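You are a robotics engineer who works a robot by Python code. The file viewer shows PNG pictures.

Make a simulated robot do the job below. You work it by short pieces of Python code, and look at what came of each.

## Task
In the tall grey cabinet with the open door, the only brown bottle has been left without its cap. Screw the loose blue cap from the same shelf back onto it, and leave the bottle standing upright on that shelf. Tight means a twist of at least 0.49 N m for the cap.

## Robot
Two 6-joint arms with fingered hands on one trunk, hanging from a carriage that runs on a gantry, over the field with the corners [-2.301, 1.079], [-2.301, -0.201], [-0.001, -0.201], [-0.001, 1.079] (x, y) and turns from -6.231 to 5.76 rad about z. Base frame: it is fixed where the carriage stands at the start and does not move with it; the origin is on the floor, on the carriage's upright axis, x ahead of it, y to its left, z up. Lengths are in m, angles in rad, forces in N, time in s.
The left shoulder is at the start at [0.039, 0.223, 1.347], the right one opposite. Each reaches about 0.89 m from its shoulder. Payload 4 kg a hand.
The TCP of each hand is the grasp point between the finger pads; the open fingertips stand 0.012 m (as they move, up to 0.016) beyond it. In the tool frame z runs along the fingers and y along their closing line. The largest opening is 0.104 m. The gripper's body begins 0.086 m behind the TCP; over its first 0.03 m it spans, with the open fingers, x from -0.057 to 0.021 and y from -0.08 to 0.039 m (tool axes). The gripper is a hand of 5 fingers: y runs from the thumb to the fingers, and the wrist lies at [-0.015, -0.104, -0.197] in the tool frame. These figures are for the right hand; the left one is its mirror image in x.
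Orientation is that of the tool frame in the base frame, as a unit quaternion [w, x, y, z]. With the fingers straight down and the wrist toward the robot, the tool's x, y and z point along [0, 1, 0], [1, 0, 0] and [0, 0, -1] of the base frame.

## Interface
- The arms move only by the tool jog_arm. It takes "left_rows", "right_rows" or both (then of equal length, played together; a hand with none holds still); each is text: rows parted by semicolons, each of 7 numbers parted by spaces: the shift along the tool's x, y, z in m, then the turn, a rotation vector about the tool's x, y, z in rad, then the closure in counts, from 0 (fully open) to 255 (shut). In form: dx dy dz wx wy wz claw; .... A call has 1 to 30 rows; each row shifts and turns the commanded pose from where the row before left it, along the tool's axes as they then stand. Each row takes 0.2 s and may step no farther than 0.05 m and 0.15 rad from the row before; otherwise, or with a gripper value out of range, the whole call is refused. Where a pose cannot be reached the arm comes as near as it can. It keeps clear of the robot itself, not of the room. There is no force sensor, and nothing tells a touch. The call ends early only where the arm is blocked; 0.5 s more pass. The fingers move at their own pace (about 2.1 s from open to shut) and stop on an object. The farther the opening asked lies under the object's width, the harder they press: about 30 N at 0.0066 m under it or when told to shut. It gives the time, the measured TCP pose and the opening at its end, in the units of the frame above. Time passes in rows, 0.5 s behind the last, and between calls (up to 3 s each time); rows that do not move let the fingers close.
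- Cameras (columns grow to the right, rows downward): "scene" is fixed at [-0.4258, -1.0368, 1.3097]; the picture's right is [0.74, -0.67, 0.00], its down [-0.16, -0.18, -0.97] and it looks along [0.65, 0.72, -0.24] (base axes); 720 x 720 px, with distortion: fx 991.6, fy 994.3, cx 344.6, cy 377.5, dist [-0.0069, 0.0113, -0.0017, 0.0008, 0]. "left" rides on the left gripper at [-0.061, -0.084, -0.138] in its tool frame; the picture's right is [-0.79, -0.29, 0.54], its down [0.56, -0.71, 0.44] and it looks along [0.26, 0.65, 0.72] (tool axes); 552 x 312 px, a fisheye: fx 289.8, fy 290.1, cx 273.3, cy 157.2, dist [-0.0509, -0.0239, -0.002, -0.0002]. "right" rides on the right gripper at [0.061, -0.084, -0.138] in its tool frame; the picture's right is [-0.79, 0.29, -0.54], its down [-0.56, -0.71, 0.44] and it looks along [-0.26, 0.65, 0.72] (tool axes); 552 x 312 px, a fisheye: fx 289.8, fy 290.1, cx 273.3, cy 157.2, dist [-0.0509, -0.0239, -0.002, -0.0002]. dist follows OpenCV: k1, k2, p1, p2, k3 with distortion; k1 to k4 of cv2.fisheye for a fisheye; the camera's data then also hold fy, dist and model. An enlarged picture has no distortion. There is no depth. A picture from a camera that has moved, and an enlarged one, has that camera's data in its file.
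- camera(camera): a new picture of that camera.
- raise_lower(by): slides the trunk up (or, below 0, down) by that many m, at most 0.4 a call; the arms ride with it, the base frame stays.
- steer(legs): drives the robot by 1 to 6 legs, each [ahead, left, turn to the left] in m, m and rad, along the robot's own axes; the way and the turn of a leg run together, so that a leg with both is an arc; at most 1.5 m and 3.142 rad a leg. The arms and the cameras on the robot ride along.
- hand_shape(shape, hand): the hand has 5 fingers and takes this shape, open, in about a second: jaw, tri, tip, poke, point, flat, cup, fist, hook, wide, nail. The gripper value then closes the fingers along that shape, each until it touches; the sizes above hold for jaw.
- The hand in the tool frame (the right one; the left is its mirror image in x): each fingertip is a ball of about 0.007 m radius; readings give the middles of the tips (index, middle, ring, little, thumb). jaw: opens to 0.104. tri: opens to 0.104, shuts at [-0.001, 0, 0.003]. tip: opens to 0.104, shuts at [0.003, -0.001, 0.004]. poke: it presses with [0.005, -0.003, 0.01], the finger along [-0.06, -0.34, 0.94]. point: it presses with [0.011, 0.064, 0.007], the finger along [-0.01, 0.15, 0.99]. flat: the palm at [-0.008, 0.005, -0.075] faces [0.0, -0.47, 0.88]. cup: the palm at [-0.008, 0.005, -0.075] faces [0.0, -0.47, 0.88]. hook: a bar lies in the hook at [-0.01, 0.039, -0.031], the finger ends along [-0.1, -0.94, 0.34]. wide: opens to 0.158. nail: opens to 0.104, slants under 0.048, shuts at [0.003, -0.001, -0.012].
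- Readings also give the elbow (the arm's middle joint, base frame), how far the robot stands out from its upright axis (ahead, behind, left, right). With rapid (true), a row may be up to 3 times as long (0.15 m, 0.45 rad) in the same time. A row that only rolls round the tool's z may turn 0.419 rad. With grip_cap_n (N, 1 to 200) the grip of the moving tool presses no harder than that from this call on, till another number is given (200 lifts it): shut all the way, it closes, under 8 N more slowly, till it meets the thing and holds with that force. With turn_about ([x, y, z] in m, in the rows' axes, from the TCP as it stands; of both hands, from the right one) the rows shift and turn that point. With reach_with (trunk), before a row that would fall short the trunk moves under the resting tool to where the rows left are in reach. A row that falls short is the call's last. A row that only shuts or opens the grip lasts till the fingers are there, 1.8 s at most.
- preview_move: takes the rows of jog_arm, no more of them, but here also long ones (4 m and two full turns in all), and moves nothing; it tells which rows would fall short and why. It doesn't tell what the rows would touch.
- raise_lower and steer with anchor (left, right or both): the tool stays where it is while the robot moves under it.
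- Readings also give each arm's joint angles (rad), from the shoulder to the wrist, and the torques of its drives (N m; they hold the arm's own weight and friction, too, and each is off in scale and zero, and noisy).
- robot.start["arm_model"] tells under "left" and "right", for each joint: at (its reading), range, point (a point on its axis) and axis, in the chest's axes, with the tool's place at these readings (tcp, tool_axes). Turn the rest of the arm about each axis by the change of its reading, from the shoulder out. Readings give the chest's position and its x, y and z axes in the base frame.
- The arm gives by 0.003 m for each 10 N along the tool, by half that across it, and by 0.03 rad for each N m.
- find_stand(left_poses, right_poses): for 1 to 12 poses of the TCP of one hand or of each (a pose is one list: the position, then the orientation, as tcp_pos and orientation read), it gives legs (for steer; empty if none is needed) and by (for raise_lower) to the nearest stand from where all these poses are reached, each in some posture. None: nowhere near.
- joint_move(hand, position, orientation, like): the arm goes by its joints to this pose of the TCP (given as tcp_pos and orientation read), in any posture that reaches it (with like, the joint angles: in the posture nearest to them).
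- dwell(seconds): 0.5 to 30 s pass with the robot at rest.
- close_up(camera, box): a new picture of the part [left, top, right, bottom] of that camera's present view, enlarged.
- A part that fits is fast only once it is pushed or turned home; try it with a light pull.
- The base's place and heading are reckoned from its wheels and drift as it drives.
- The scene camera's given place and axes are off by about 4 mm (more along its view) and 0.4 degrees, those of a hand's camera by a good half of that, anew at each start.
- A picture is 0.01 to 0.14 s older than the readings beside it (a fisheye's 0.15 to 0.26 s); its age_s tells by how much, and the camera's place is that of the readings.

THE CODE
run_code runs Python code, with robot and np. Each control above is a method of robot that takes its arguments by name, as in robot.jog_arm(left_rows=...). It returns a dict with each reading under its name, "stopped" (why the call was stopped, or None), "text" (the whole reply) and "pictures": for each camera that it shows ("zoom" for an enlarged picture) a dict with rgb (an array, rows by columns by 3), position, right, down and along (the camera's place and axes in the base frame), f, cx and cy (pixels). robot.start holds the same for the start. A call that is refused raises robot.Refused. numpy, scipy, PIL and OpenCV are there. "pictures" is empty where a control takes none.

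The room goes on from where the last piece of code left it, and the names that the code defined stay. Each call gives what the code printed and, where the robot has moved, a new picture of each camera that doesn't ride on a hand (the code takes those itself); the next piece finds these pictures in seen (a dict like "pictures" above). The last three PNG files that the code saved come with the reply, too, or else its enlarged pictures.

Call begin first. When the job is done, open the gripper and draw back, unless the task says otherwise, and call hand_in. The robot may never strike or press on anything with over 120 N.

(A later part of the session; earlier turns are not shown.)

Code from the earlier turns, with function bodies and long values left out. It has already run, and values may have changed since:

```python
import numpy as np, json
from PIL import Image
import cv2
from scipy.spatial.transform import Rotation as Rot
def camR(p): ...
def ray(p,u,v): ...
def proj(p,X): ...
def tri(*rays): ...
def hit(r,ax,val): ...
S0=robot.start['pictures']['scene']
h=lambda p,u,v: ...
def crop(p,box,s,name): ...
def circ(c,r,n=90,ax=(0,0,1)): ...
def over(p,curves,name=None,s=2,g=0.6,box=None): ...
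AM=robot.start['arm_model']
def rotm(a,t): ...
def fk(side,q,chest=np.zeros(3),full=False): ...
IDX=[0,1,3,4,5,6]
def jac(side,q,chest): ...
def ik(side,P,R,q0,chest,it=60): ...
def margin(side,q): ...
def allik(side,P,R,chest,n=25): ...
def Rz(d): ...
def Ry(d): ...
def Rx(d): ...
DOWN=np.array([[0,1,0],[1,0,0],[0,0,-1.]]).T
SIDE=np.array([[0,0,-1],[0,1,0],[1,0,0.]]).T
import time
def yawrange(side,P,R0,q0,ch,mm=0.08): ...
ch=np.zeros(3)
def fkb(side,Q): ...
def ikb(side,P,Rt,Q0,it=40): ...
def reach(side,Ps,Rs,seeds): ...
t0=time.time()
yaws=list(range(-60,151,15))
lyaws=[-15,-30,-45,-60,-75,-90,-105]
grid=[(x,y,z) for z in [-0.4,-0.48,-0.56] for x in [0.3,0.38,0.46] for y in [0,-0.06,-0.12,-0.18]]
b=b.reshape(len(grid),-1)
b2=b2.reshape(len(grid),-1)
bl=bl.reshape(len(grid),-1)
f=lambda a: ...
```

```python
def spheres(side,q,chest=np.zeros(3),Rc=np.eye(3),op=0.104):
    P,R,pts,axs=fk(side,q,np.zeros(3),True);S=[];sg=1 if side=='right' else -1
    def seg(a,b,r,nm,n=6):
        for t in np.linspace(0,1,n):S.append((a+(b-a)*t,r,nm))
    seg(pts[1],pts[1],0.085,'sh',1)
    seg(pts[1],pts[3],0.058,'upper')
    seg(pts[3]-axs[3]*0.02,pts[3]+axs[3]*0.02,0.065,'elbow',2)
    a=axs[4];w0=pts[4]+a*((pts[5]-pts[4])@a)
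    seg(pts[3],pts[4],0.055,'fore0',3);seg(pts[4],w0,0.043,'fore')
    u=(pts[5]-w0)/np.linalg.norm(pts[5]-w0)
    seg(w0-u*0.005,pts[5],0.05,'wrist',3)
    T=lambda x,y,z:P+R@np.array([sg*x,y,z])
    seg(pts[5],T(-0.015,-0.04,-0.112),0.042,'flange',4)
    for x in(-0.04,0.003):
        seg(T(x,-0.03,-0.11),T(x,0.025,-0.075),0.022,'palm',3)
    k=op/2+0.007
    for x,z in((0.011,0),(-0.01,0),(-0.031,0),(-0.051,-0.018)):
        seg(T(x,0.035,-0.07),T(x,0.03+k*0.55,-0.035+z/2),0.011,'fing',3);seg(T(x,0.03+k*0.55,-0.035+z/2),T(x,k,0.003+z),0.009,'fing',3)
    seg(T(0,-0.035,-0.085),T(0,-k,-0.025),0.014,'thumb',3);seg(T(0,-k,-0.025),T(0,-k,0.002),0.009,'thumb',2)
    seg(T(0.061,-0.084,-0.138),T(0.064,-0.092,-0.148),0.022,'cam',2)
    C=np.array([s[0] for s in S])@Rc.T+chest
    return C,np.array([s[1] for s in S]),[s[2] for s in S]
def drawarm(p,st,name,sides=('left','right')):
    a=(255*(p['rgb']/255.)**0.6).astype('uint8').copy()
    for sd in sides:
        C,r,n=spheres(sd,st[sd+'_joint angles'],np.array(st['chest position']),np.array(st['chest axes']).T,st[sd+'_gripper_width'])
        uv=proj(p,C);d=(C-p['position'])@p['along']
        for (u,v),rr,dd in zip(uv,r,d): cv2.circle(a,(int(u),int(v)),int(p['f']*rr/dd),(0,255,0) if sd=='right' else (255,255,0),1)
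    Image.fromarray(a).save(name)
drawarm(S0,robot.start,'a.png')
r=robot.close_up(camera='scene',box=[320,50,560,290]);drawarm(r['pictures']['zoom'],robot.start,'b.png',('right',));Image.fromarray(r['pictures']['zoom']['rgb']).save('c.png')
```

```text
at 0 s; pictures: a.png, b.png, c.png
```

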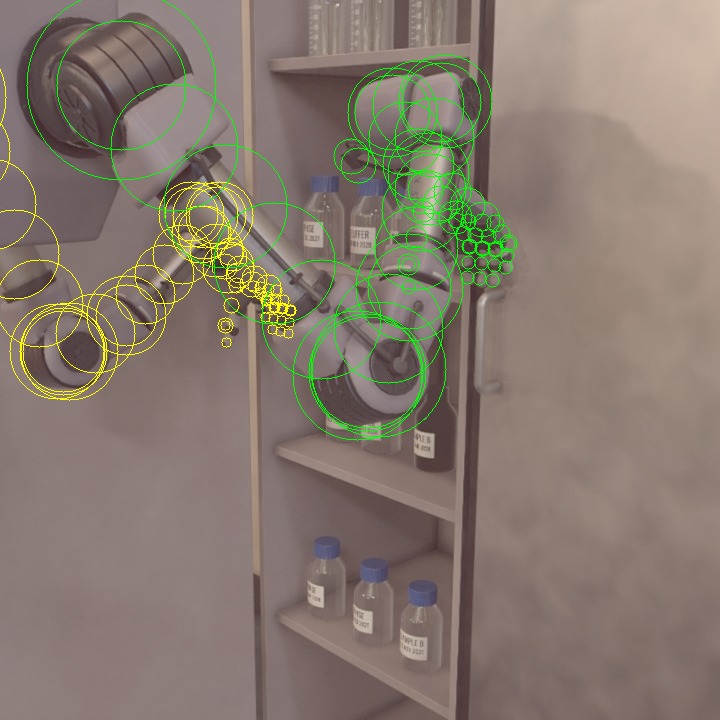

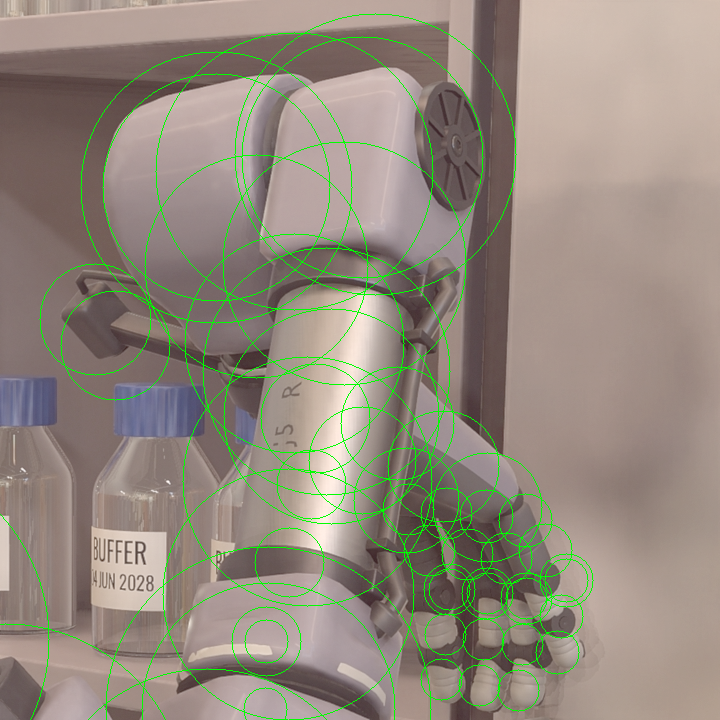

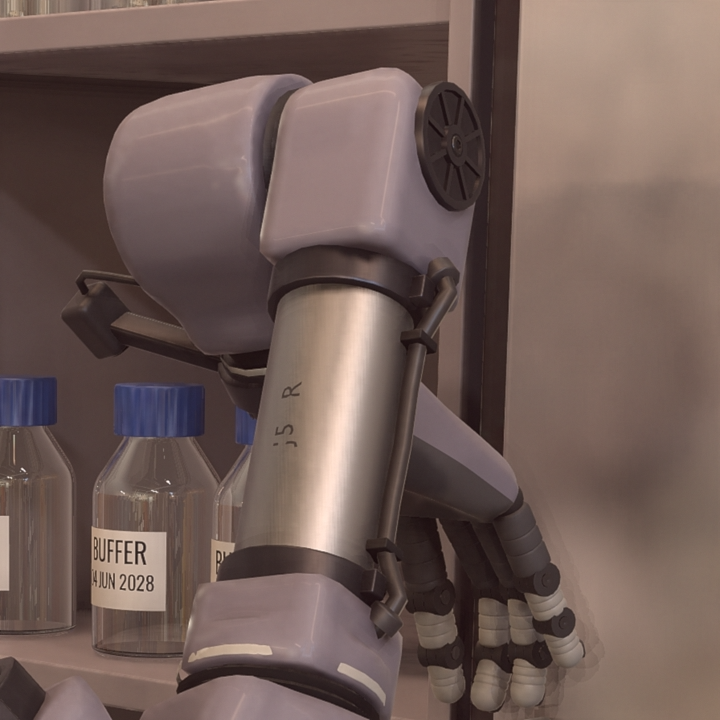

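```python
OFF=np.zeros(3)
BOX={'shelf':([0.599,-0.155,0.753],[0.9,0.29,0.777]),'upper':([0.599,-0.155,1.073],[0.9,0.29,1.102]),'upper2':([0.599,-0.155,1.395],[0.9,0.29,1.425]),
 'rwall':([0.578,-0.2,0],[0.9,-0.152,2]),'rcab':([0.565,-0.9,0],[0.9,-0.19,2]),'handle':([0.52,-0.265,0.97],[0.57,-0.22,1.14]),'lwall':([0.57,0.288,0],[0.9,0.31,2]),'back':([0.87,-0.2,0],[0.9,0.3,2])}
CYL={'bottle':([0.7196,0.0201],0.034,0.777,0.88),'neck':([0.7196,0.0201],0.019,0.777,0.911),'b2':([0.7188,0.145],0.035,0.777,0.918),'b1':([0.7125,0.2286],0.035,0.777,0.918),'cap':([0.7096,-0.0712],0.023,0.777,0.803)}
def clear(C,r,n,skip=(),top=4):
    C=C-OFF;out=[]
    for k,(a,b) in BOX.items():
        if k in skip: continue
        d=np.linalg.norm(np.maximum(np.maximum(np.array(a)-C,C-np.array(b)),0),axis=1)-r;i=d.argmin();out.append((round(float(d[i]),3),k,n[i]))
    for k,(c,rr,z0,z1) in CYL.items():
        if k in skip: continue
        d=np.hypot(np.maximum(np.linalg.norm(C[:,:2]-c,axis=1)-rr,0),np.maximum(np.maximum(z0-C[:,2],C[:,2]-z1),0))-r;i=d.argmin();out.append((round(float(d[i]),3),k,n[i]))
    a=np.array([0.56,0.285]);b=np.array([0.1,0.445]);t=np.clip((C[:,:2]-a)@(b-a)/((b-a)@(b-a)),0,1)
    d=np.linalg.norm(C[:,:2]-(a+np.outer(t,b-a)),axis=1)-r;i=d.argmin();out.append((round(float(d[i]),3),'door',n[i]))
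    return sorted(out)[:top]
def sols(side,P,R,ch,Rc=np.eye(3),n=30):
    rg=np.array(AM[side]['range']);Q0=np.random.RandomState(1).uniform(rg[:,0],rg[:,1],(n,7))
    Q,e,mg=ikb(side,np.tile(Rc.T@(np.array(P)-ch),(n,1)),np.tile(Rc.T@R,(n,1,1)),Q0,50);out=[]
    for q in Q[e<1e-3]:
        if not any(np.abs(q-o).max()<0.1 for o in out): out.append(q)
    return out
for by in [0.04,0.08]:
  for cz in [1.3,1.22]:
    ch=np.array([0,by,cz])
    for yw in [0,-10]:
      for P in ([0.71,-0.071,0.792],[0.71,-0.071,0.815],[0.5,-0.071,0.815]):
        for q in sols('right',P,Rz(yw)@DOWN,ch):
            if q[5]<0: print(by,cz,yw,P,q,'m%.2f'%margin('right',q),clear(*spheres('right',q,ch,op=0.07),skip=('cap','shelf'),top=3))
```

```text
0.04 1.3 0 [0.71, -0.071, 0.792] [ 0.871 -0.242  0.     0.332 -0.422 -0.606  0.409] m0.16 [(0.016, 'rwall', 'wrist'), (0.033, 'bottle', 'palm'), (0.034, 'upper', 'wrist')]
0.04 1.3 0 [0.71, -0.071, 0.815] [ 0.806 -0.253  0.     0.543 -0.374 -0.745  0.322] m0.15 [(0.011, 'upper', 'wrist'), (0.016, 'rwall', 'wrist'), (0.034, 'bottle', 'palm')]
0.04 1.3 -10 [0.71, -0.071, 0.792] [ 0.911 -0.256  0.     0.203 -0.659 -0.596  0.783] m0.15 [(0.011, 'rwall', 'fing'), (0.033, 'bottle', 'palm'), (0.034, 'upper', 'wrist')]
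0.04 1.3 -10 [0.71, -0.071, 0.815] [ 0.823 -0.273  0.     0.469 -0.563 -0.749  0.627] m0.13 [(0.011, 'rwall', 'fing'), (0.011, 'upper', 'wrist'), (0.039, 'bottle', 'palm')]
0.04 1.22 0 [0.71, -0.071, 0.792] [ 0.765 -0.277  0.     0.812 -0.336 -0.964  0.231] m0.12 [(0.016, 'rwall', 'wrist'), (0.033, 'bottle', 'palm'), (0.034, 'upper', 'wrist')]
0.04 1.22 0 [0.71, -0.071, 0.815] [ 0.767 -0.285  0.     0.885 -0.33  -1.036  0.209] m0.12 [(0.011, 'upper', 'wrist'), (0.016, 'rwall', 'wrist'), (0.034, 'bottle', 'palm')]
0.04 1.22 -10 [0.71, -0.071, 0.792] [ 0.774 -0.3    0.     0.758 -0.495 -0.966  0.482] m0.10 [(0.011, 'rwall', 'fing'), (0.033, 'bottle', 'palm'), (0.034, 'upper', 'wrist')]
0.04 1.22 -10 [0.71, -0.071, 0.815] [ 0.775 -0.309  0.     0.833 -0.483 -1.036  0.446] m0.09 [(0.011, 'rwall', 'fing'), (0.011, 'upper', 'wrist'), (0.039, 'bottle', 'palm')]
0.08 1.3 0 [0.71, -0.071, 0.792] [ 0.819 -0.186  0.     0.467 -0.3   -0.666  0.271] m0.22 [(0.016, 'rwall', 'wrist'), (0.033, 'bottle', 'palm'), (0.034, 'upper', 'wrist')]
0.08 1.3 0 [0.71, -0.071, 0.815] [ 0.776 -0.195  0.     0.632 -0.275 -0.784  0.223] m0.21 [(0.011, 'upper', 'wrist'), (0.016, 'rwall', 'wrist'), (0.034, 'bottle', 'palm')]
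0.08 1.3 0 [0.5, -0.071, 0.815] [ 0.061 -0.372  0.     1.716 -0.343 -1.122 -0.058] m0.03 [(0.028, 'rwall', 'fing'), (0.058, 'rcab', 'fing'), (0.106, 'handle', 'palm')]
0.08 1.3 -10 [0.71, -0.071, 0.792] [ 0.833 -0.206  0.     0.396 -0.512 -0.664  0.598] m0.20 [(0.011, 'rwall', 'fing'), (0.033, 'bottle', 'palm'), (0.034, 'upper', 'wrist')]
0.08 1.3 -10 [0.71, -0.071, 0.815] [ 0.784 -0.217  0.     0.575 -0.461 -0.783  0.512] m0.18 [(0.011, 'rwall', 'fing'), (0.011, 'upper', 'wrist'), (0.039, 'bottle', 'palm')]
0.08 1.22 0 [0.71, -0.071, 0.792] [ 0.747 -0.212  0.     0.875 -0.252 -0.994  0.162] m0.19 [(0.016, 'rwall', 'wrist'), (0.033, 'bottle', 'palm'), (0.034, 'upper', 'wrist')]
0.08 1.22 0 [0.71, -0.071, 0.815] [ 0.751 -0.218  0.     0.944 -0.249 -1.065  0.146] m0.18 [(0.011, 'upper', 'wrist'), (0.016, 'rwall', 'wrist'), (0.034, 'bottle', 'palm')]
0.08 1.22 -10 [0.71, -0.071, 0.792] [ 0.752 -0.238  0.     0.831 -0.411 -0.991  0.403] m0.16 [(0.011, 'rwall', 'fing'), (0.033, 'bottle', 'palm'), (0.034, 'upper', 'wrist')]
0.08 1.22 -10 [0.71, -0.071, 0.815] [ 0.755 -0.246  0.     0.901 -0.402 -1.061  0.375] m0.16 [(0.011, 'rwall', 'fing'), (0.011, 'upper', 'wrist'), (0.039, 'bottle', 'palm')]
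at 0 s; pictures: none, as the robot has not moved
```

```python
for by in [-0.08,-0.15]:
  for cz in [1.25,1.15,1.05]:
    ch=np.array([0,by,cz])
    for yw in [-5,-20]:
      for P in ([0.72,0.02,0.848],[0.52,0.04,0.86]):
        for q in sols('left',P,Rz(yw)@SIDE,ch):
            print(by,cz,yw,P,q,'m%.2f'%margin('left',q),clear(*spheres('left',q,ch,op=0.095),skip=('cap','bottle','neck'),top=3))
```

```text
-0.08 1.25 -5 [0.72, 0.02, 0.848] [ 0.716 -0.375  0.     0.433  1.002  0.974  0.454] m0.03 [(0.009, 'shelf', 'fing'), (0.022, 'b2', 'fing'), (0.027, 'rwall', 'wrist')]
-0.08 1.25 -5 [0.52, 0.04, 0.86] [-0.155 -0.373  0.     1.344 -2.41  -0.73  -2.575] m0.03 [(0.079, 'shelf', 'fing'), (0.141, 'rwall', 'thumb'), (0.154, 'b2', 'fing')]
-0.08 1.25 -20 [0.72, 0.02, 0.848] [ 0.518 -0.172  0.     0.531 -2.512 -0.677 -2.248] m0.23 [(0.009, 'shelf', 'fing'), (0.011, 'b2', 'fing'), (0.092, 'b1', 'fing')]
-0.08 1.25 -20 [0.72, 0.02, 0.848] [ 0.458 -0.318  0.     0.924  0.99   0.512  0.333] m0.08 [(0.009, 'shelf', 'fing'), (0.011, 'b2', 'fing'), (0.09, 'rwall', 'wrist')]
-0.08 1.25 -20 [0.52, 0.04, 0.86] [-0.213 -0.233  0.     1.491 -2.529 -0.426 -2.376] m0.17 [(0.069, 'shelf', 'fing'), (0.142, 'b2', 'fing'), (0.15, 'rwall', 'thumb')]
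-0.08 1.15 -5 [0.72, 0.02, 0.848] [ 0.499 -0.335  0.     0.784 -2.111 -0.831 -2.797] m0.07 [(0.009, 'shelf', 'fing'), (0.022, 'b2', 'fing'), (0.056, 'rwall', 'wrist')]
-0.08 1.15 -20 [0.72, 0.02, 0.848] [ 0.394 -0.248  0.     1.    -2.14  -0.459 -2.769] m0.15 [(0.009, 'shelf', 'fing'), (0.011, 'b2', 'fing'), (0.092, 'b1', 'fing')]
-0.08 1.15 -20 [0.72, 0.02, 0.848] [ 0.351 -0.294  0.     1.42   1.812  0.397 -0.559] m0.11 [(0.009, 'shelf', 'fing'), (0.011, 'b2', 'fing'), (0.092, 'b1', 'fing')]
-0.08 1.15 -20 [0.52, 0.04, 0.86] [-0.26  -0.384  0.     1.778 -2.234 -0.229 -2.843] m0.02 [(0.069, 'shelf', 'fing'), (0.142, 'b2', 'fing'), (0.15, 'rwall', 'thumb')]
-0.08 1.15 -20 [0.52, 0.04, 0.86] [-0.289 -0.383  0.     2.105  2.311  0.231 -1.126] m0.02 [(0.069, 'shelf', 'fing'), (0.142, 'b2', 'fing'), (0.15, 'rwall', 'thumb')]
-0.08 1.05 -20 [0.72, 0.02, 0.848] [ 0.413 -0.367  0.     1.245 -1.669 -0.425  2.881] m0.03 [(0.009, 'shelf', 'fing'), (0.011, 'b2', 'fing'), (0.092, 'b1', 'fing')]
-0.08 1.05 -20 [0.72, 0.02, 0.848] [ 0.385 -0.291  0.     1.637  2.264  0.521 -1.056] m0.11 [(0.009, 'shelf', 'fing'), (0.011, 'b2', 'fing'), (0.092, 'b1', 'fing')]
-0.15 1.25 -5 [0.72, 0.02, 0.848] [ 0.598 -0.16   0.     0.367 -2.281 -0.911 -2.355] m0.24 [(0.009, 'shelf', 'fing'), (0.022, 'b2', 'fing'), (0.056, 'rwall', 'wrist')]
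-0.15 1.25 -5 [0.72, 0.02, 0.848] [ 0.518 -0.273  0.     0.854  1.139  0.756  0.26 ] m0.13 [(0.009, 'shelf', 'fing'), (0.022, 'b2', 'fing'), (0.039, 'rwall', 'wrist')]
-0.15 1.25 -5 [0.52, 0.04, 0.86] [-0.205 -0.401  0.     1.798  1.186  0.47  -0.011] m0.00 [(0.079, 'shelf', 'fing'), (0.142, 'rwall', 'thumb'), (0.154, 'b2', 'fing')]
-0.15 1.25 -5 [0.52, 0.04, 0.86] [-0.169 -0.224  0.     1.422 -2.233 -0.662 -2.615] m0.18 [(0.079, 'shelf', 'fing'), (0.141, 'rwall', 'thumb'), (0.154, 'b2', 'fing')]
-0.15 1.25 -20 [0.72, 0.02, 0.848] [ 0.453 -0.059  0.     0.679 -2.493 -0.551 -2.199] m0.34 [(0.009, 'shelf', 'fing'), (0.011, 'b2', 'fing'), (0.092, 'b1', 'fing')]
-0.15 1.25 -20 [0.72, 0.02, 0.848] [ 0.4   -0.189  0.     1.075  1.185  0.396  0.228] m0.21 [(0.009, 'shelf', 'fing'), (0.011, 'b2', 'fing'), (0.092, 'b1', 'fing')]
-0.15 1.25 -20 [0.52, 0.04, 0.86] [-0.215 -0.06   0.     1.524 -2.331 -0.396 -2.403] m0.34 [(0.069, 'shelf', 'fing'), (0.142, 'b2', 'fing'), (0.15, 'rwall', 'thumb')]
-0.15 1.25 -20 [0.52, 0.04, 0.86] [-0.255 -0.174  0.     1.897  1.666  0.25  -0.273] m0.23 [(0.069, 'shelf', 'fing'), (0.142, 'b2', 'fing'), (0.15, 'rwall', 'thumb')]
-0.15 1.15 -5 [0.72, 0.02, 0.848] [ 0.442 -0.227  0.     0.926 -2.    -0.718 -2.852] m0.15 [(0.009, 'shelf', 'fing'), (0.022, 'b2', 'fing'), (0.056, 'rwall', 'wrist')]
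-0.15 1.15 -5 [0.72, 0.02, 0.848] [ 0.397 -0.284  0.     1.372  1.586  0.644 -0.348] m0.12 [(0.009, 'shelf', 'fing'), (0.022, 'b2', 'fing'), (0.056, 'rwall', 'wrist')]
-0.15 1.15 -20 [0.72, 0.02, 0.848] [ 0.367 -0.123  0.     1.077 -2.009 -0.376 -2.797] m0.20 [(0.009, 'shelf', 'fing'), (0.011, 'b2', 'fing'), (0.092, 'b1', 'fing')]
-0.15 1.15 -20 [0.72, 0.02, 0.848] [ 0.333 -0.114  0.     1.479  2.105  0.389 -0.683] m0.29 [(0.009, 'shelf', 'fing'), (0.011, 'b2', 'fing'), (0.092, 'b1', 'fing')]
-0.15 1.15 -20 [0.52, 0.04, 0.86] [-0.256 -0.077  0.     2.158  2.391  0.411 -0.941] m0.32 [(0.069, 'shelf', 'fing'), (0.142, 'b2', 'fing'), (0.15, 'rwall', 'thumb')]
-0.15 1.05 -5 [0.72, 0.02, 0.848] [ 0.459 -0.31   0.     1.195 -1.726 -0.677  2.984] m0.02 [(0.009, 'shelf', 'fing'), (0.022, 'b2', 'fing'), (0.046, 'rwall', 'wrist')]
-0.15 1.05 -5 [0.72, 0.02, 0.848] [ 0.423 -0.29   0.     1.625  1.923  0.704 -0.784] m0.11 [(0.009, 'shelf', 'fing'), (0.022, 'b2', 'fing'), (0.056, 'rwall', 'wrist')]
-0.15 1.05 -20 [0.72, 0.02, 0.848] [ 0.402 -0.247  0.     1.328 -1.385 -0.391  2.696] m0.15 [(0.009, 'shelf', 'fing'), (0.011, 'b2', 'fing'), (0.084, 'rwall', 'wrist')]
-0.15 1.05 -20 [0.72, 0.02, 0.848] [ 0.383 -0.09   0.     1.679  2.489  0.561 -1.085] m0.31 [(0.009, 'shelf', 'fing'), (0.011, 'b2', 'fing'), (0.092, 'b1', 'fing')]
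-0.15 1.05 -20 [0.52, 0.04, 0.86] [-0.159 -0.049  0.     2.367  2.671  0.678 -1.243] m0.15 [(0.069, 'shelf', 'fing'), (0.142, 'b2', 'fing'), (0.15, 'rwall', 'thumb')]
at 0 s; pictures: none, as the robot has not moved
```

```python
ch=np.zeros(3)
for P in ([0.46,-0.10,-0.50],[0.5,-0.10,-0.50],[0.5,-0.12,-0.46],[0.54,-0.10,-0.46],[0.54,-0.13,-0.42]):
    P=np.array(P);print('==',P)
    for q in sols('right',P,Rz(75)@DOWN,ch):
        print('  R',q,[75+a for a in yawrange('right',P,Rz(75)@DOWN,q,ch,0.05)])
    for yw in (-50,-65,-80):
        for q in sols('left',P-[0,0,0.055],Rz(yw)@SIDE,ch):
            J=jac('left',q,ch)[0];J[3:]*=0.25
            print('  L',yw,q,'m%.2f'%margin('left',q),'sv %.3f'%np.linalg.svd(J)[1][-1])
```

```text
== [ 0.46 -0.1  -0.5 ]
  R [ 0.189 -0.202  0.     1.667  0.42  -1.656 -1.21 ] [105, 45]
  R [ 0.204  0.078  0.     1.433 -2.439  1.475  1.812] [125, 35]
  L -65 [ 0.084 -0.233  0.     0.767  2.428 -0.737 -1.26 ] m0.17 sv 0.032
  L -65 [ 0.143 -0.391  0.     0.424 -0.52   0.89   1.494] m0.01 sv 0.034
  L -80 [ 0.172 -0.189  0.     0.76   2.066 -0.825 -0.917] m0.21 sv 0.030
  L -80 [ 0.277 -0.299  0.     0.237 -0.786  0.993  1.711] m0.10 sv 0.020
== [ 0.5 -0.1 -0.5]
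  R [ 0.323  0.07   0.     1.268 -2.446  1.444  1.777] [145, 35]
  R [ 0.307 -0.177  0.     1.509  0.445 -1.608 -1.207] [125, 35]
  L -65 [ 0.36  -0.208  0.     0.303  2.608 -0.889 -1.426] m0.19 sv 0.000
== [ 0.5  -0.12 -0.46]
  R [ 0.337  0.121  0.     1.373 -2.401  1.542  1.845] [125, 35]
  R [ 0.32  -0.138  0.     1.628  0.49  -1.725 -1.146] [105, 35]
  L -50 [ 0.101 -0.339  0.     0.721  2.859 -0.699 -1.695] m0.00 sv 0.037
  L -65 [ 0.09  -0.293  0.     0.941  2.254 -0.583 -1.097] m0.11 sv 0.032
  L -80 [ 0.258 -0.337  0.     0.435 -0.889  0.847  1.851] m0.06 sv 0.038
  L -80 [ 0.183 -0.248  0.     0.918  1.881 -0.721 -0.719] m0.15 sv 0.036
== [ 0.54 -0.1  -0.46]
  R [ 0.44  -0.167  0.     1.439  0.459 -1.654 -1.16 ] [145, 35]
  R [ 0.458  0.067  0.     1.194 -2.454  1.495  1.81 ] [145, 35]
  L -65 [ 0.295 -0.391  0.     0.412 -0.505  0.768  1.552] m0.01 sv 0.033
  L -65 [ 0.23  -0.238  0.     0.775  2.345 -0.609 -1.128] m0.16 sv 0.028
  L -80 [ 0.358 -0.188  0.     0.669  2.023 -0.763 -0.818] m0.21 sv 0.023
== [ 0.54 -0.13 -0.42]
  R [ 0.46  -0.102  0.     1.55   0.534 -1.77  -1.1  ] [95, 25]
  R [ 0.479  0.136  0.     1.283 -2.391  1.594  1.864] [125, 25]
  L -50 [ 0.124 -0.374  0.     0.855  2.814 -0.541 -1.665] m0.03 sv 0.039
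  L -65 [ 0.123 -0.346  0.     1.069  2.014 -0.465 -0.866] m0.06 sv 0.028
  L -80 [ 0.228 -0.292  0.     1.01   1.7   -0.657 -0.523] m0.11 sv 0.038
  L -80 [ 0.295 -0.357  0.     0.529 -0.974  0.751  1.976] m0.04 sv 0.045
at 0 s; pictures: none, as the robot has not moved
```

```python
ST=dict(robot.start)
def upd(r,show=True):
    global ST
    ST={**ST,**{k:v for k,v in r.items() if k not in('pictures',)}}
    if r.get('stopped'): print('STOPPED',r['stopped'])
    if show: status()
    return r
def status():
    for s in('left','right'): print(s,ST[s+'_tcp_pos'],ST[s+'_orientation'],'w',ST[s+'_gripper_width'],'q',ST[s+'_joint angles'],'tq',ST[s+'_joint torques'])
    print('t',ST['time'],'chest',ST['chest position'],'base',ST['robot x, y, heading'])
def quat(R): x=Rot.from_matrix(R).as_quat();return [float(x[3]),float(x[0]),float(x[1]),float(x[2])]
def pose(s):
    w,x,y,z=ST[s+'_orientation'];return np.array(ST[s+'_tcp_pos']),Rot.from_quat([x,y,z,w]).as_matrix()
def chest(): return np.array(ST['chest position']),np.array(ST['chest axes']).T
r=upd(robot.steer(legs=[[-0.3,0,0]]));print(r['text'])
```

```text
left [0.2113, 0.224, 0.9866] [0.0, 0.706, 0.709, 0.0] w 0.104 q [0.243, -0.19, 0.0, 1.976, -0.176, -1.566, -0.073] tq [11.81, -2.74, 0.09, 7.63, -0.47, 0.55, 0.03]
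right [0.1678, -0.2177, 1.1288] [0.0, 0.706, 0.708, -0.001] w 0.1037 q [0.489, 0.401, 0.0, 2.217, -2.702, 2.005, -2.88] tq [16.08, 4.07, -0.35, 2.91, 0.08, -0.91, 0.08]
t 1.9 chest [-0.3052, 0.0007, 1.3471] base [-0.3035, -0.0014, 0.0]
time: 1.9
left_tcp_pos: [0.2113, 0.224, 0.9866]
left_orientation: [0.0, 0.706, 0.709, 0.0]
left_gripper_width: 0.104
left_shape: jaw
left_fingertips: [[-0.0108, 0.0581, 0.0034], [0.0101, 0.0592, 0.0037], [0.031, 0.0591, -0.0003], [0.0551, 0.0552, -0.0182], [-0.0003, -0.0593, 0.0018]]
left_joint angles: [0.243, -0.19, 0.0, 1.976, -0.176, -1.566, -0.073]
left_joint torques: [11.81, -2.74, 0.09, 7.63, -0.47, 0.55, 0.03]
left_elbow: [-0.1502, 0.1585, 1.0259]
right_tcp_pos: [0.1678, -0.2177, 1.1288]
right_orientation: [0.0, 0.706, 0.708, -0.001]
right_gripper_width: 0.1037
right_shape: jaw
right_fingertips: [[0.0112, 0.0576, 0.0032], [-0.0095, 0.0585, 0.0039], [-0.0307, 0.0595, -0.0003], [-0.0546, 0.0548, -0.0182], [-0.0001, -0.0587, 0.0015]]
right_joint angles: [0.489, 0.401, 0.0, 2.217, -2.702, 2.005, -2.88]
right_joint torques: [16.08, 4.07, -0.35, 2.91, 0.08, -0.91, 0.08]
right_elbow: [-0.0865, -0.3558, 1.0805]
trunk travel left (down, up): [-0.52, 0.28]
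robot x, y, heading: [-0.3035, -0.0014, 0.0]
stands out: [0.591, 0.094, 0.288, 0.426]
chest position: [-0.3052, 0.0007, 1.3471]
chest axes: [[1.0, 0.0029, -0.0015], [-0.0029, 1.0, 0.0], [0.0015, 0.0, 1.0]]
at 2 s; pictures: scene
```

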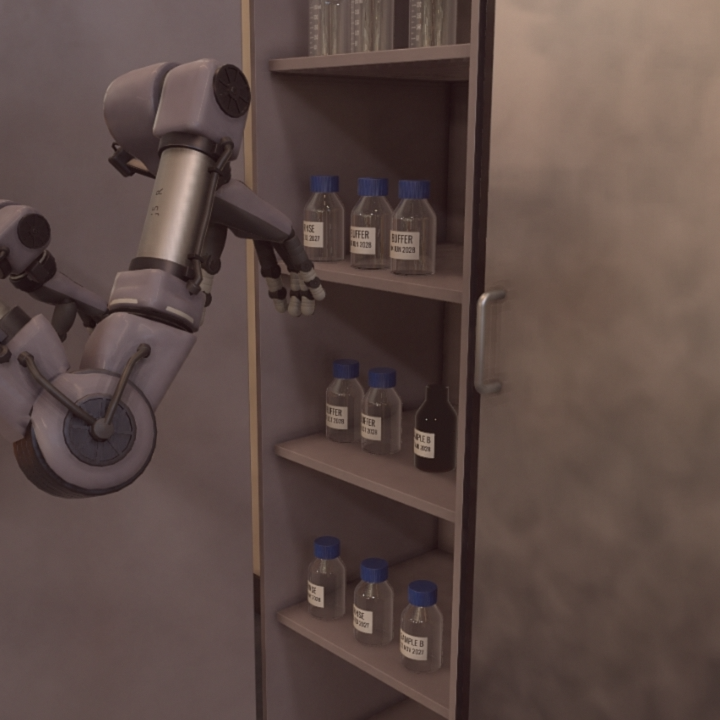

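```python
ch,Rc=chest()
PR=ch+Rc@np.array([0.56,-0.16,-0.40]);RR=Ry(-12)@DOWN
print(RR)
for q in sols('right',PR,RR,ch,Rc):print('R',q,margin('right',q))
PL=ch+Rc@np.array([0.44,0.12,-0.33]);RL=Rz(-50)@SIDE
for q in sols('left',PL,RL,ch,Rc):print('L',q,margin('left',q))
```

```text
[[ 0.     0.978  0.208]
 [ 1.     0.     0.   ]
 [ 0.     0.208 -0.978]]
R [ 0.165 -0.372  0.     1.794 -0.324 -1.089 -0.088] 0.029414304573210204
L [-0.455 -0.246  0.     2.217  0.941 -0.414  0.44 ] 0.15583263914656723
L [-0.43  -0.172  0.     1.846 -1.216  0.319  2.606] 0.22930761788643145
at 2 s; pictures: none, as the robot has not moved
```

```python
PR=ch+Rc@np.array([0.58,-0.175,-0.42]);qR=[q for q in sols('right',PR,RR,ch,Rc) if q[5]<0][0]
PL=ch+Rc@np.array([0.44,0.14,-0.33]);RL=Rz(-40)@SIDE;qL=[q for q in sols('left',PL,RL,ch,Rc) if q[4]>0][0]
print(qR,qL)
def selfd(ql,qr,opl=0.104,opr=0.104):
    A,ra,na=spheres('left',ql,op=opl);B,rb,nb=spheres('right',qr,op=opr)
    D=np.linalg.norm(A[:,None]-B[None],axis=2)-ra[:,None]-rb[None];i,j=np.unravel_index(D.argmin(),D.shape);return round(D.min(),3),na[i],nb[j]
q0=np.array(ST['right_joint angles']);ql0=np.array(ST['left_joint angles'])
for t in np.linspace(0,1,9):
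    q=q0+(qR-q0)*t;print('R',fk('right',q,ch)[0],clear(*spheres('right',q,ch,Rc),top=1),selfd(ql0,q))
for t in np.linspace(0,1,9):
    q=ql0+(qL-ql0)*t;print('L',fk('left',q,ch)[0],clear(*spheres('left',q,ch,Rc),top=1),selfd(q,qR))
```

```text
[ 0.202 -0.29   0.     1.694 -0.269 -1.035 -0.038] [-0.488 -0.352  0.     2.219  0.829 -0.294  0.447]
R [ 0.166 -0.218  1.131] [(0.281, 'handle', 'fing')] (np.float64(0.268), 'wrist', 'cam')
R [ 0.187 -0.107  1.176] [(0.27, 'handle', 'fing')] (np.float64(0.219), 'wrist', 'thumb')
R [ 0.182 -0.041  1.271] [(0.306, 'handle', 'fing')] (np.float64(0.165), 'wrist', 'thumb')
R [ 0.184 -0.059  1.375] [(0.323, 'rcab', 'fing')] (np.float64(0.218), 'wrist', 'fing')
R [ 0.215 -0.149  1.426] [(0.288, 'rcab', 'fing')] (np.float64(0.232), 'elbow', 'elbow')
R [ 0.27  -0.257  1.379] [(0.235, 'rcab', 'fing')] (np.float64(0.202), 'elbow', 'elbow')
R [ 0.318 -0.314  1.242] [(0.18, 'handle', 'fing')] (np.float64(0.171), 'elbow', 'elbow')
R [ 0.325 -0.282  1.068] [(0.135, 'handle', 'fing')] (np.float64(0.142), 'elbow', 'elbow')
R [ 0.275 -0.174  0.927] [(0.181, 'handle', 'fing')] (np.float64(0.114), 'elbow', 'elbow')
L [0.211 0.224 0.987] [(0.091, 'door', 'fing')] (np.float64(0.114), 'elbow', 'elbow')
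L [0.214 0.189 0.972] [(0.118, 'door', 'fing')] (np.float64(0.108), 'elbow', 'elbow')
L [0.212 0.157 0.965] [(0.143, 'door', 'fing')] (np.float64(0.105), 'elbow', 'elbow')
L [0.206 0.13  0.966] [(0.165, 'door', 'fing')] (np.float64(0.107), 'elbow', 'elbow')
L [0.197 0.112 0.973] [(0.181, 'door', 'fing')] (np.float64(0.112), 'elbow', 'elbow')
L [0.185 0.103 0.984] [(0.191, 'door', 'fing')] (np.float64(0.12), 'elbow', 'elbow')
L [0.171 0.105 0.997] [(0.195, 'door', 'fing')] (np.float64(0.12), 'fore0', 'elbow')
L [0.155 0.118 1.009] [(0.195, 'door', 'fing')] (np.float64(0.125), 'fore0', 'elbow')
L [0.135 0.141 1.017] [(0.19, 'door', 'fing')] (np.float64(0.132), 'fore0', 'elbow')
at 2 s; pictures: none, as the robot has not moved
```

```python
def jm(s,P,R,q):
    return upd(robot.joint_move(hand=s,position=[float(x) for x in P],orientation=quat(R),like=[float(x) for x in q]))
jm('left',PL,RL,qL)
try:
    r=jm('right',PR,RR,qR)
    r=upd(robot.hand_shape(shape='tri',hand='right'));print(r['text'])
except robot.Refused as e: print('refused',e)
```

```text
Traceback (most recent call last):
  File "code15", line 4, in <module>
    jm('left',PL,RL,qL)
    ~~^^^^^^^^^^^^^^^^^
  File "code15", line 3, in jm
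    return upd(robot.joint_move(hand=s,position=[float(x) for x in P],orientation=quat(R),like=[float(x) for x in q]))
               ~~~~~~~~~~~~~~~~^^^^^^^^^^^^^^^^^^^^^^^^^^^^^^^^^^^^^^^^^^^^^^^^^^^^^^^^^^^^^^^^^^^^^^^^^^^^^^^^^^^^^^
Refused: it found no way there; nothing moved
at 2 s; pictures: scene
```

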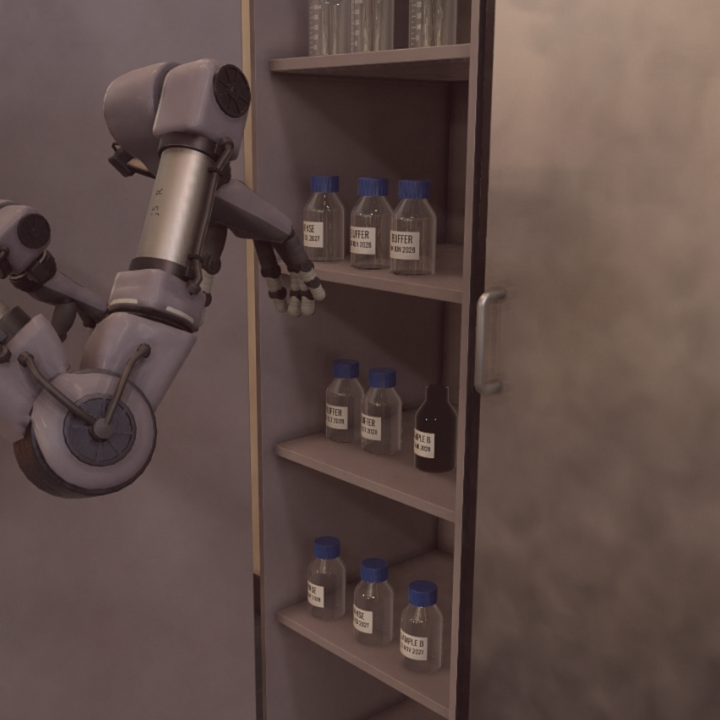

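```python
for rel,yw in [([0.48,0.2,-0.33],-40),([0.5,0.16,-0.33],-50),([0.5,0.14,-0.33],-60),([0.46,0.16,-0.33],-65),([0.55,0.16,-0.33],-45)]:
    PL=ch+Rc@np.array(rel);RL=Rz(yw)@SIDE
    for q in sols('left',PL,RL,ch,Rc):
        print(rel,yw,q,'elb',fk('left',q,full=True)[2][3],clear(*spheres('left',q,np.array([0,0.07,1.25])),top=2))
```

```text
[0.48, 0.2, -0.33] -40 [-0.339  0.292  0.     1.858 -2.474 -0.069 -1.962] elb [-0.041  0.322 -0.321] [(-0.043, 'door', 'wrist'), (0.041, 'lwall', 'fing')]
[0.48, 0.2, -0.33] -40 [-0.355 -0.124  0.     2.096  0.508 -0.202  0.955] elb [-0.05   0.18  -0.331] [(-0.012, 'door', 'palm'), (0.041, 'lwall', 'fing')]
[0.48, 0.2, -0.33] -40 [-0.35   0.333  0.     2.072  2.759  0.162 -0.88 ] elb [-0.043  0.335 -0.316] [(-0.033, 'door', 'wrist'), (0.041, 'lwall', 'fing')]
[0.48, 0.2, -0.33] -40 [-0.341 -0.073  0.     1.834 -0.819  0.109  2.318] elb [-0.046  0.198 -0.334] [(-0.012, 'door', 'palm'), (0.041, 'lwall', 'fing')]
[0.5, 0.16, -0.33] -50 [-0.274 -0.082  0.     2.074  0.809 -0.351  0.712] elb [-0.024  0.195 -0.338] [(-0.011, 'door', 'fing'), (0.023, 'lwall', 'fing')]
[0.5, 0.16, -0.33] -50 [-0.252 -0.011  0.     1.721 -1.168  0.253  2.715] elb [-0.017  0.219 -0.341] [(-0.011, 'door', 'fing'), (0.023, 'lwall', 'fing')]
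[0.5, 0.14, -0.33] -60 [-0.23   0.018  0.     2.056  1.049 -0.466  0.591] elb [-0.009  0.229 -0.342] [(-0.01, 'door', 'wrist'), (0.026, 'lwall', 'fing')]
[0.5, 0.14, -0.33] -60 [-0.202  0.06   0.     1.666 -1.26   0.412  2.868] elb [ 0.001  0.243 -0.343] [(-0.01, 'door', 'wrist'), (0.026, 'lwall', 'fing')]
[0.46, 0.16, -0.33] -65 [-0.328  0.215  0.     2.124  1.288 -0.43   0.531] elb [-0.04   0.296 -0.328] [(-0.034, 'door', 'wrist'), (0.055, 'lwall', 'fing')]
[0.46, 0.16, -0.33] -65 [-0.291  0.172  0.     1.727 -1.136  0.483  2.84 ] elb [-0.028  0.282 -0.333] [(-0.034, 'door', 'wrist'), (0.055, 'lwall', 'fing')]
[0.55, 0.16, -0.33] -45 [-0.141 -0.162  0.     1.933  0.597 -0.294  0.831] elb [ 0.022  0.167 -0.34 ] [(-0.022, 'door', 'palm'), (-0.011, 'lwall', 'fing')]
[0.55, 0.16, -0.33] -45 [-0.125 -0.077  0.     1.614 -1.13   0.168  2.618] elb [ 0.027  0.196 -0.344] [(-0.022, 'door', 'palm'), (-0.011, 'lwall', 'fing')]
at 2 s; pictures: none, as the robot has not moved
```

```python
chc=np.array([0,0.06,1.25])
qrs=[[q for q in sols('right',P,R,chc) if q[5]<0][0] for P,R in [([0.71,-0.071,0.792],DOWN),([0.6,-0.08,0.825],RR)]]
print(qrs)
G=[(x,y,z,yw) for x in [0.36,0.42,0.48] for y in [0.0,0.05,0.1] for z in [-0.3,-0.38,-0.46] for yw in [-40,-55,-70]]
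b,BQ=reach('left',[g[:3] for g in G],[Rz(g[3])@SIDE for g in G],[[-0.2,-0.1,0,1.9,1.0,-0.4,0.5]])
for g,m,q in zip(G,b,BQ):
    if m>0.1 and q[1]>-0.25:
        c=clear(*spheres('left',q,chc),top=1);sd=min(selfd(q,qr) for qr in qrs)
        if c[0][0]>0.03 and sd[0]>0.03: print(g,q,c,sd)
```

```text
[array([ 0.763, -0.235,  0.   ,  0.732, -0.305, -0.877,  0.227]), array([ 0.255, -0.357,  0.   ,  1.571, -0.357, -0.971,  0.   ])]
(0.36, 0.0, -0.46, -70) [-0.468 -0.177  0.     1.806  1.726 -0.656 -0.394] [(0.088, 'door', 'sh')] (np.float64(0.112), 'thumb', 'fore0')
(0.36, 0.05, -0.38, -70) [-0.558 -0.12   0.     2.143  1.453 -0.641  0.019] [(0.088, 'door', 'sh')] (np.float64(0.086), 'thumb', 'fore0')
(0.36, 0.05, -0.46, -55) [-0.544 -0.102  0.     1.813  2.18  -0.451 -0.753] [(0.088, 'door', 'sh')] (np.float64(0.132), 'thumb', 'fore0')
(0.36, 0.05, -0.46, -70) [-0.467 -0.012  0.     1.821  1.878 -0.614 -0.384] [(0.069, 'door', 'wrist')] (np.float64(0.137), 'thumb', 'fore0')
(0.36, 0.1, -0.3, -70) [-0.593  0.033  0.     2.404  1.231 -0.595  0.436] [(0.047, 'door', 'wrist')] (np.float64(0.114), 'thumb', 'fore0')
(0.36, 0.1, -0.38, -40) [-0.704 -0.155  0.     2.14   2.24  -0.195 -0.799] [(0.088, 'door', 'sh')] (np.float64(0.114), 'thumb', 'fore0')
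(0.36, 0.1, -0.38, -55) [-0.652 -0.079  0.     2.187  1.607 -0.362 -0.106] [(0.088, 'door', 'sh')] (np.float64(0.119), 'thumb', 'fore0')
(0.36, 0.1, -0.38, -70) [-0.558  0.127  0.     2.143  1.659 -0.508  0.021] [(0.047, 'door', 'wrist')] (np.float64(0.128), 'thumb', 'fore0')
(0.36, 0.1, -0.46, -55) [-0.537  0.075  0.     1.8    2.42  -0.424 -0.829] [(0.053, 'door', 'wrist')] (np.float64(0.163), 'thumb', 'fore0')
(0.42, 0.0, -0.46, -70) [-0.309 -0.174  0.     1.707  1.652 -0.622 -0.305] [(0.088, 'door', 'sh')] (np.float64(0.138), 'thumb', 'fore0')
(0.42, 0.05, -0.38, -70) [-0.385 -0.131  0.     2.039  1.342 -0.639  0.133] [(0.074, 'door', 'wrist')] (np.float64(0.104), 'thumb', 'fore')
(0.42, 0.05, -0.46, -55) [-0.394 -0.12   0.     1.748  2.011 -0.398 -0.59 ] [(0.088, 'door', 'sh')] (np.float64(0.151), 'cam', 'fore0')
(0.42, 0.05, -0.46, -70) [-0.311 -0.027  0.     1.725  1.779 -0.599 -0.281] [(0.056, 'door', 'wrist')] (np.float64(0.16), 'thumb', 'fore0')
(0.42, 0.1, -0.38, -55) [-0.479 -0.132  0.     2.099  1.343 -0.383  0.119] [(0.077, 'door', 'fing')] (np.float64(0.135), 'thumb', 'fore')
(0.42, 0.1, -0.46, -55) [-0.391  0.042  0.     1.749  2.198 -0.371 -0.621] [(0.044, 'door', 'wrist')] (np.float64(0.186), 'thumb', 'fore0')
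(0.48, 0.0, -0.46, -55) [-0.225 -0.245  0.     1.596  1.868 -0.376 -0.574] [(0.06, 'shelf', 'fing')] (np.float64(0.118), 'cam', 'fore0')
(0.48, 0.0, -0.46, -70) [-0.142 -0.16   0.     1.569  1.629 -0.591 -0.261] [(0.054, 'shelf', 'fing')] (np.float64(0.138), 'elbow', 'elbow')
(0.48, 0.05, -0.3, -70) [-0.214 -0.237  0.     2.134  0.961 -0.771  0.49 ] [(0.055, 'door', 'wrist')] (np.float64(0.069), 'thumb', 'wrist')
(0.48, 0.05, -0.38, -70) [-0.213 -0.125  0.     1.904  1.284 -0.627  0.201] [(0.055, 'door', 'wrist')] (np.float64(0.111), 'thumb', 'cam')
(0.48, 0.05, -0.46, -55) [-0.233 -0.124  0.     1.639  1.906 -0.361 -0.484] [(0.06, 'shelf', 'fing')] (np.float64(0.157), 'thumb', 'cam')
(0.48, 0.05, -0.46, -70) [-0.147 -0.03   0.     1.589  1.734 -0.589 -0.232] [(0.04, 'door', 'wrist')] (np.float64(0.166), 'thumb', 'cam')
(0.48, 0.1, -0.38, -55) [-0.306 -0.146  0.     1.975  1.194 -0.383  0.255] [(0.057, 'door', 'fing')] (np.float64(0.138), 'thumb', 'cam')
(0.48, 0.1, -0.46, -55) [-0.234  0.016  0.     1.65   2.032 -0.348 -0.47 ] [(0.033, 'door', 'wrist')] (np.float64(0.186), 'thumb', 'cam')
at 2 s; pictures: none, as the robot has not moved
```

```python
PL=ch+Rc@np.array([0.44,0.06,-0.40]);RL=Rz(-67)@SIDE;qL=[q for q in sols('left',PL,RL,ch,Rc) if q[4]>0][0];print(qL)
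for s,P,R,q in [('right',PR,RR,qR),('left',PL,RL,qL)]:
    try: r=jm(s,P,R,q)
    except robot.Refused as e: print(s,'refused',e)
r=upd(robot.hand_shape(shape='tri',hand='right'));print(r['text'])
```

```text
[-0.336 -0.096  0.     1.943  1.428 -0.562  0.061]
right refused it found no way there; nothing moved
left [0.1351, 0.0624, 0.9457] [0.589, 0.391, 0.589, -0.392] w 0.1041 q [-0.344, -0.089, 0.0, 1.948, 1.438, -0.564, 0.061] tq [3.8, -1.56, 0.04, 8.91, 0.28, -0.03, -0.06]
right [0.169, -0.2181, 1.1305] [0.0, 0.706, 0.708, -0.001] w 0.1037 q [0.489, 0.401, 0.0, 2.215, -2.702, 2.005, -2.88] tq [15.1, 3.45, -0.5, 3.29, 0.11, -0.75, 0.02]
t 4.4 chest [-0.3026, -0.0007, 1.3471] base [-0.3035, -0.0014, 0.0]
left [0.1349, 0.0621, 0.9455] [0.588, 0.392, 0.589, -0.392] w 0.1041 q [-0.342, -0.089, 0.0, 1.948, 1.436, -0.565, 0.061] tq [3.59, -2.27, 0.1, 9.24, 0.32, 0.05, -0.06]
right [0.1688, -0.2181, 1.1304] [0.0, 0.706, 0.708, -0.001] w 0.1038 q [0.489, 0.401, 0.0, 2.215, -2.704, 2.005, -2.88] tq [16.06, 3.48, -0.62, 3.08, 0.18, -0.82, 0.01]
t 5.3 chest [-0.3027, -0.0008, 1.347] base [-0.3035, -0.0014, 0.0]
time: 5.3
left_tcp_pos: [0.1349, 0.0621, 0.9455]
left_orientation: [0.588, 0.392, 0.589, -0.392]
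left_gripper_width: 0.1041
left_shape: jaw
left_fingertips: [[-0.0108, 0.0581, 0.0034], [0.0101, 0.0592, 0.0037], [0.031, 0.0591, -0.0003], [0.0551, 0.0552, -0.0182], [-0.0003, -0.0593, 0.0018]]
left_joint angles: [-0.342, -0.089, 0.0, 1.948, 1.436, -0.565, 0.061]
left_joint torques: [3.59, -2.27, 0.1, 9.24, 0.32, 0.05, -0.06]
left_elbow: [-0.352, 0.1923, 1.0123]
right_tcp_pos: [0.1688, -0.2181, 1.1304]
right_orientation: [0.0, 0.706, 0.708, -0.001]
right_gripper_width: 0.1038
right_shape: tri
right_fingertips: [[0.0112, 0.0576, 0.0032], [-0.0095, 0.0585, 0.0039], [-0.0258, -0.0066, -0.0523], [-0.042, -0.0098, -0.0565], [-0.0001, -0.0587, 0.0015]]
right_joint angles: [0.489, 0.401, 0.0, 2.215, -2.704, 2.005, -2.88]
right_joint torques: [16.06, 3.48, -0.62, 3.08, 0.18, -0.82, 0.01]
right_elbow: [-0.0865, -0.3558, 1.0805]
trunk travel left (down, up): [-0.52, 0.28]
robot x, y, heading: [-0.3035, -0.0014, 0.0]
stands out: [0.547, 0.102, 0.283, 0.426]
chest position: [-0.3027, -0.0008, 1.347]
chest axes: [[1.0, 0.0029, 0.0], [-0.0029, 1.0, 0.0], [0.0, 0.0, 1.0]]
at 5 s; pictures: scene
```

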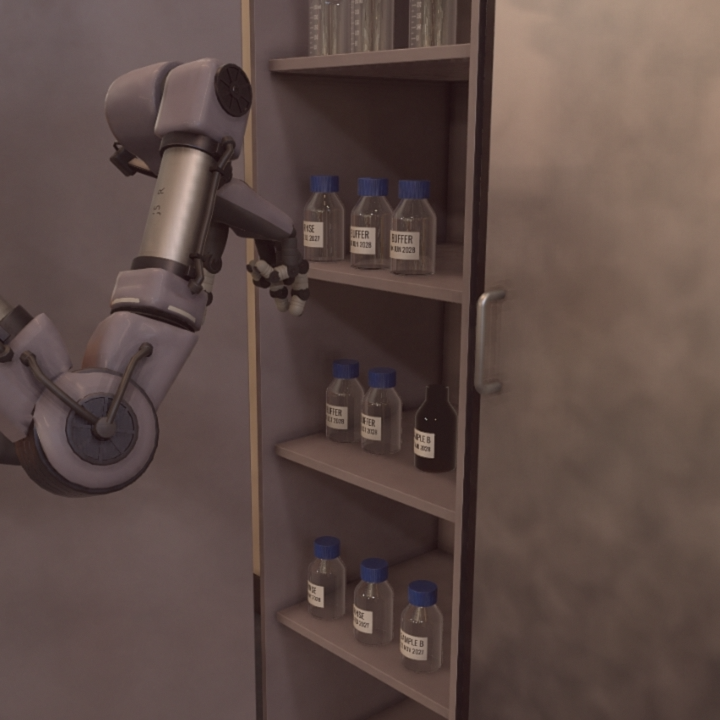

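```python
ch,Rc=chest()
def jq(s,q,show=False):
    ch,Rc=chest();p,R=fk(s,q);P=ch+Rc@p
    return upd(robot.joint_move(hand=s,position=[float(x) for x in P],orientation=quat(Rc@R),like=[float(x) for x in q]),show)
way=[[0.25,0.25,0,1.9,-2.6,1.3,-2.75],[0.1,0.1,0,1.7,-2.5,0.45,-2.6],[0.1,0.05,0,1.7,-1.4,0.4,-1.3],[0.1,0.0,0,1.7,-0.4,0.4,-0.1],[0.15,-0.1,0,1.7,-0.3,-0.45,-0.05],list(qR)]
qp=np.array(ST['right_joint angles'])
for w in way:
    w=np.array(w);print(fk('right',w,ch)[0],min(clear(*spheres('right',qp+(w-qp)*t,ch,Rc),top=1) for t in np.linspace(0,1,6)),min(selfd(ST['left_joint angles'],qp+(w-qp)*t) for t in np.linspace(0,1,6)));qp=w
for w in way:
    try: jq('right',np.array(w));print(ST['right_joint angles'])
    except robot.Refused as e: print(w,'refused',e);break
status()
```

```text
[ 0.241 -0.138  1.03 ] [(0.215, 'handle', 'fing')] (np.float64(0.191), 'thumb', 'thumb')
[ 0.303 -0.115  1.042] [(0.171, 'handle', 'fing')] (np.float64(0.167), 'fing', 'thumb')
[ 0.293 -0.187  1.194] [(0.171, 'handle', 'fing')] (np.float64(0.17), 'fing', 'thumb')
[ 0.306 -0.251  1.164] [(0.184, 'handle', 'fing')] (np.float64(0.216), 'thumb', 'wrist')
[ 0.33  -0.267  1.008] [(0.134, 'handle', 'fing')] (np.float64(0.197), 'thumb', 'fore')
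[ 0.277 -0.176  0.927] [(0.134, 'handle', 'fing')] (np.float64(0.154), 'thumb', 'fore')
[0.25, 0.251, 0.0, 1.899, -2.597, 1.3, -2.751]
[0.1, 0.1, 0, 1.7, -2.5, 0.45, -2.6] refused it found no way there; nothing moved
left [0.1349, 0.062, 0.9455] [0.588, 0.392, 0.589, -0.392] w 0.1041 q [-0.342, -0.089, 0.0, 1.948, 1.436, -0.565, 0.059] tq [3.81, -1.47, -0.02, 9.17, 0.35, 0.03, -0.05]
right [0.2408, -0.1354, 1.0309] [-0.132, 0.711, 0.657, 0.213] w 0.1037 q [0.25, 0.251, 0.0, 1.899, -2.597, 1.3, -2.751] tq [14.18, 2.73, 0.03, 5.33, 0.74, -1.02, 0.05]
t 6.8 chest [-0.3027, -0.0009, 1.3471] base [-0.3035, -0.0015, 0.0]
at 7 s; pictures: scene
```

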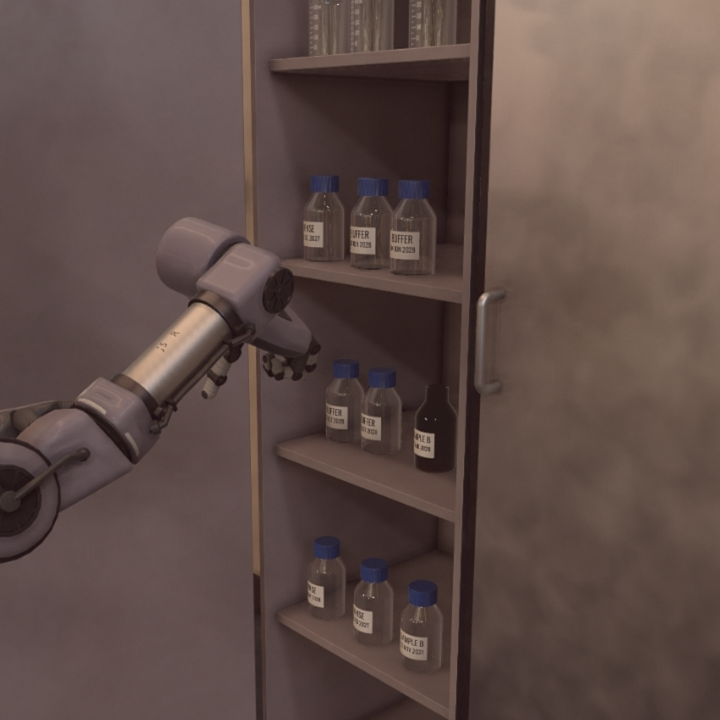

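```python
cands=[list(qR),[0.2,0.0,0,1.7,-0.3,-0.9,-0.05],[0.2,0.2,0,1.7,-1.2,-0.7,-0.8],[0.2,0.25,0,1.8,-1.5,1.0,-1.6]]
for w in cands:
    try: jq('right',np.array(w));print('ok',w,ST['right_joint angles']);break
    except robot.Refused as e: print(w,'refused',e)
status()
```

```text
[np.float64(0.20193072950840338), np.float64(-0.28998875054595946), np.float64(0.0), np.float64(1.6942657636791778), np.float64(-0.2693696712772708), np.float64(-1.0346248933355064), np.float64(-0.03761523534061122)] refused it found no way there; nothing moved
ok [0.2, 0.0, 0, 1.7, -0.3, -0.9, -0.05] [0.199, 0.0, 0.0, 1.702, -0.302, -0.901, -0.045]
left [0.1346, 0.0619, 0.9454] [0.588, 0.392, 0.589, -0.392] w 0.1041 q [-0.344, -0.089, 0.0, 1.948, 1.436, -0.565, 0.059] tq [3.26, -2.38, 0.05, 9.37, 0.34, 0.04, -0.06]
right [0.2963, -0.3273, 0.9601] [0.238, 0.691, 0.683, 0.003] w 0.1037 q [0.199, 0.0, 0.0, 1.702, -0.302, -0.901, -0.045] tq [15.73, 1.75, -0.28, 5.99, -0.9, 0.91, 0.02]
t 10.6 chest [-0.3028, -0.0008, 1.347] base [-0.3035, -0.0014, 0.0]
at 11 s; pictures: scene
```

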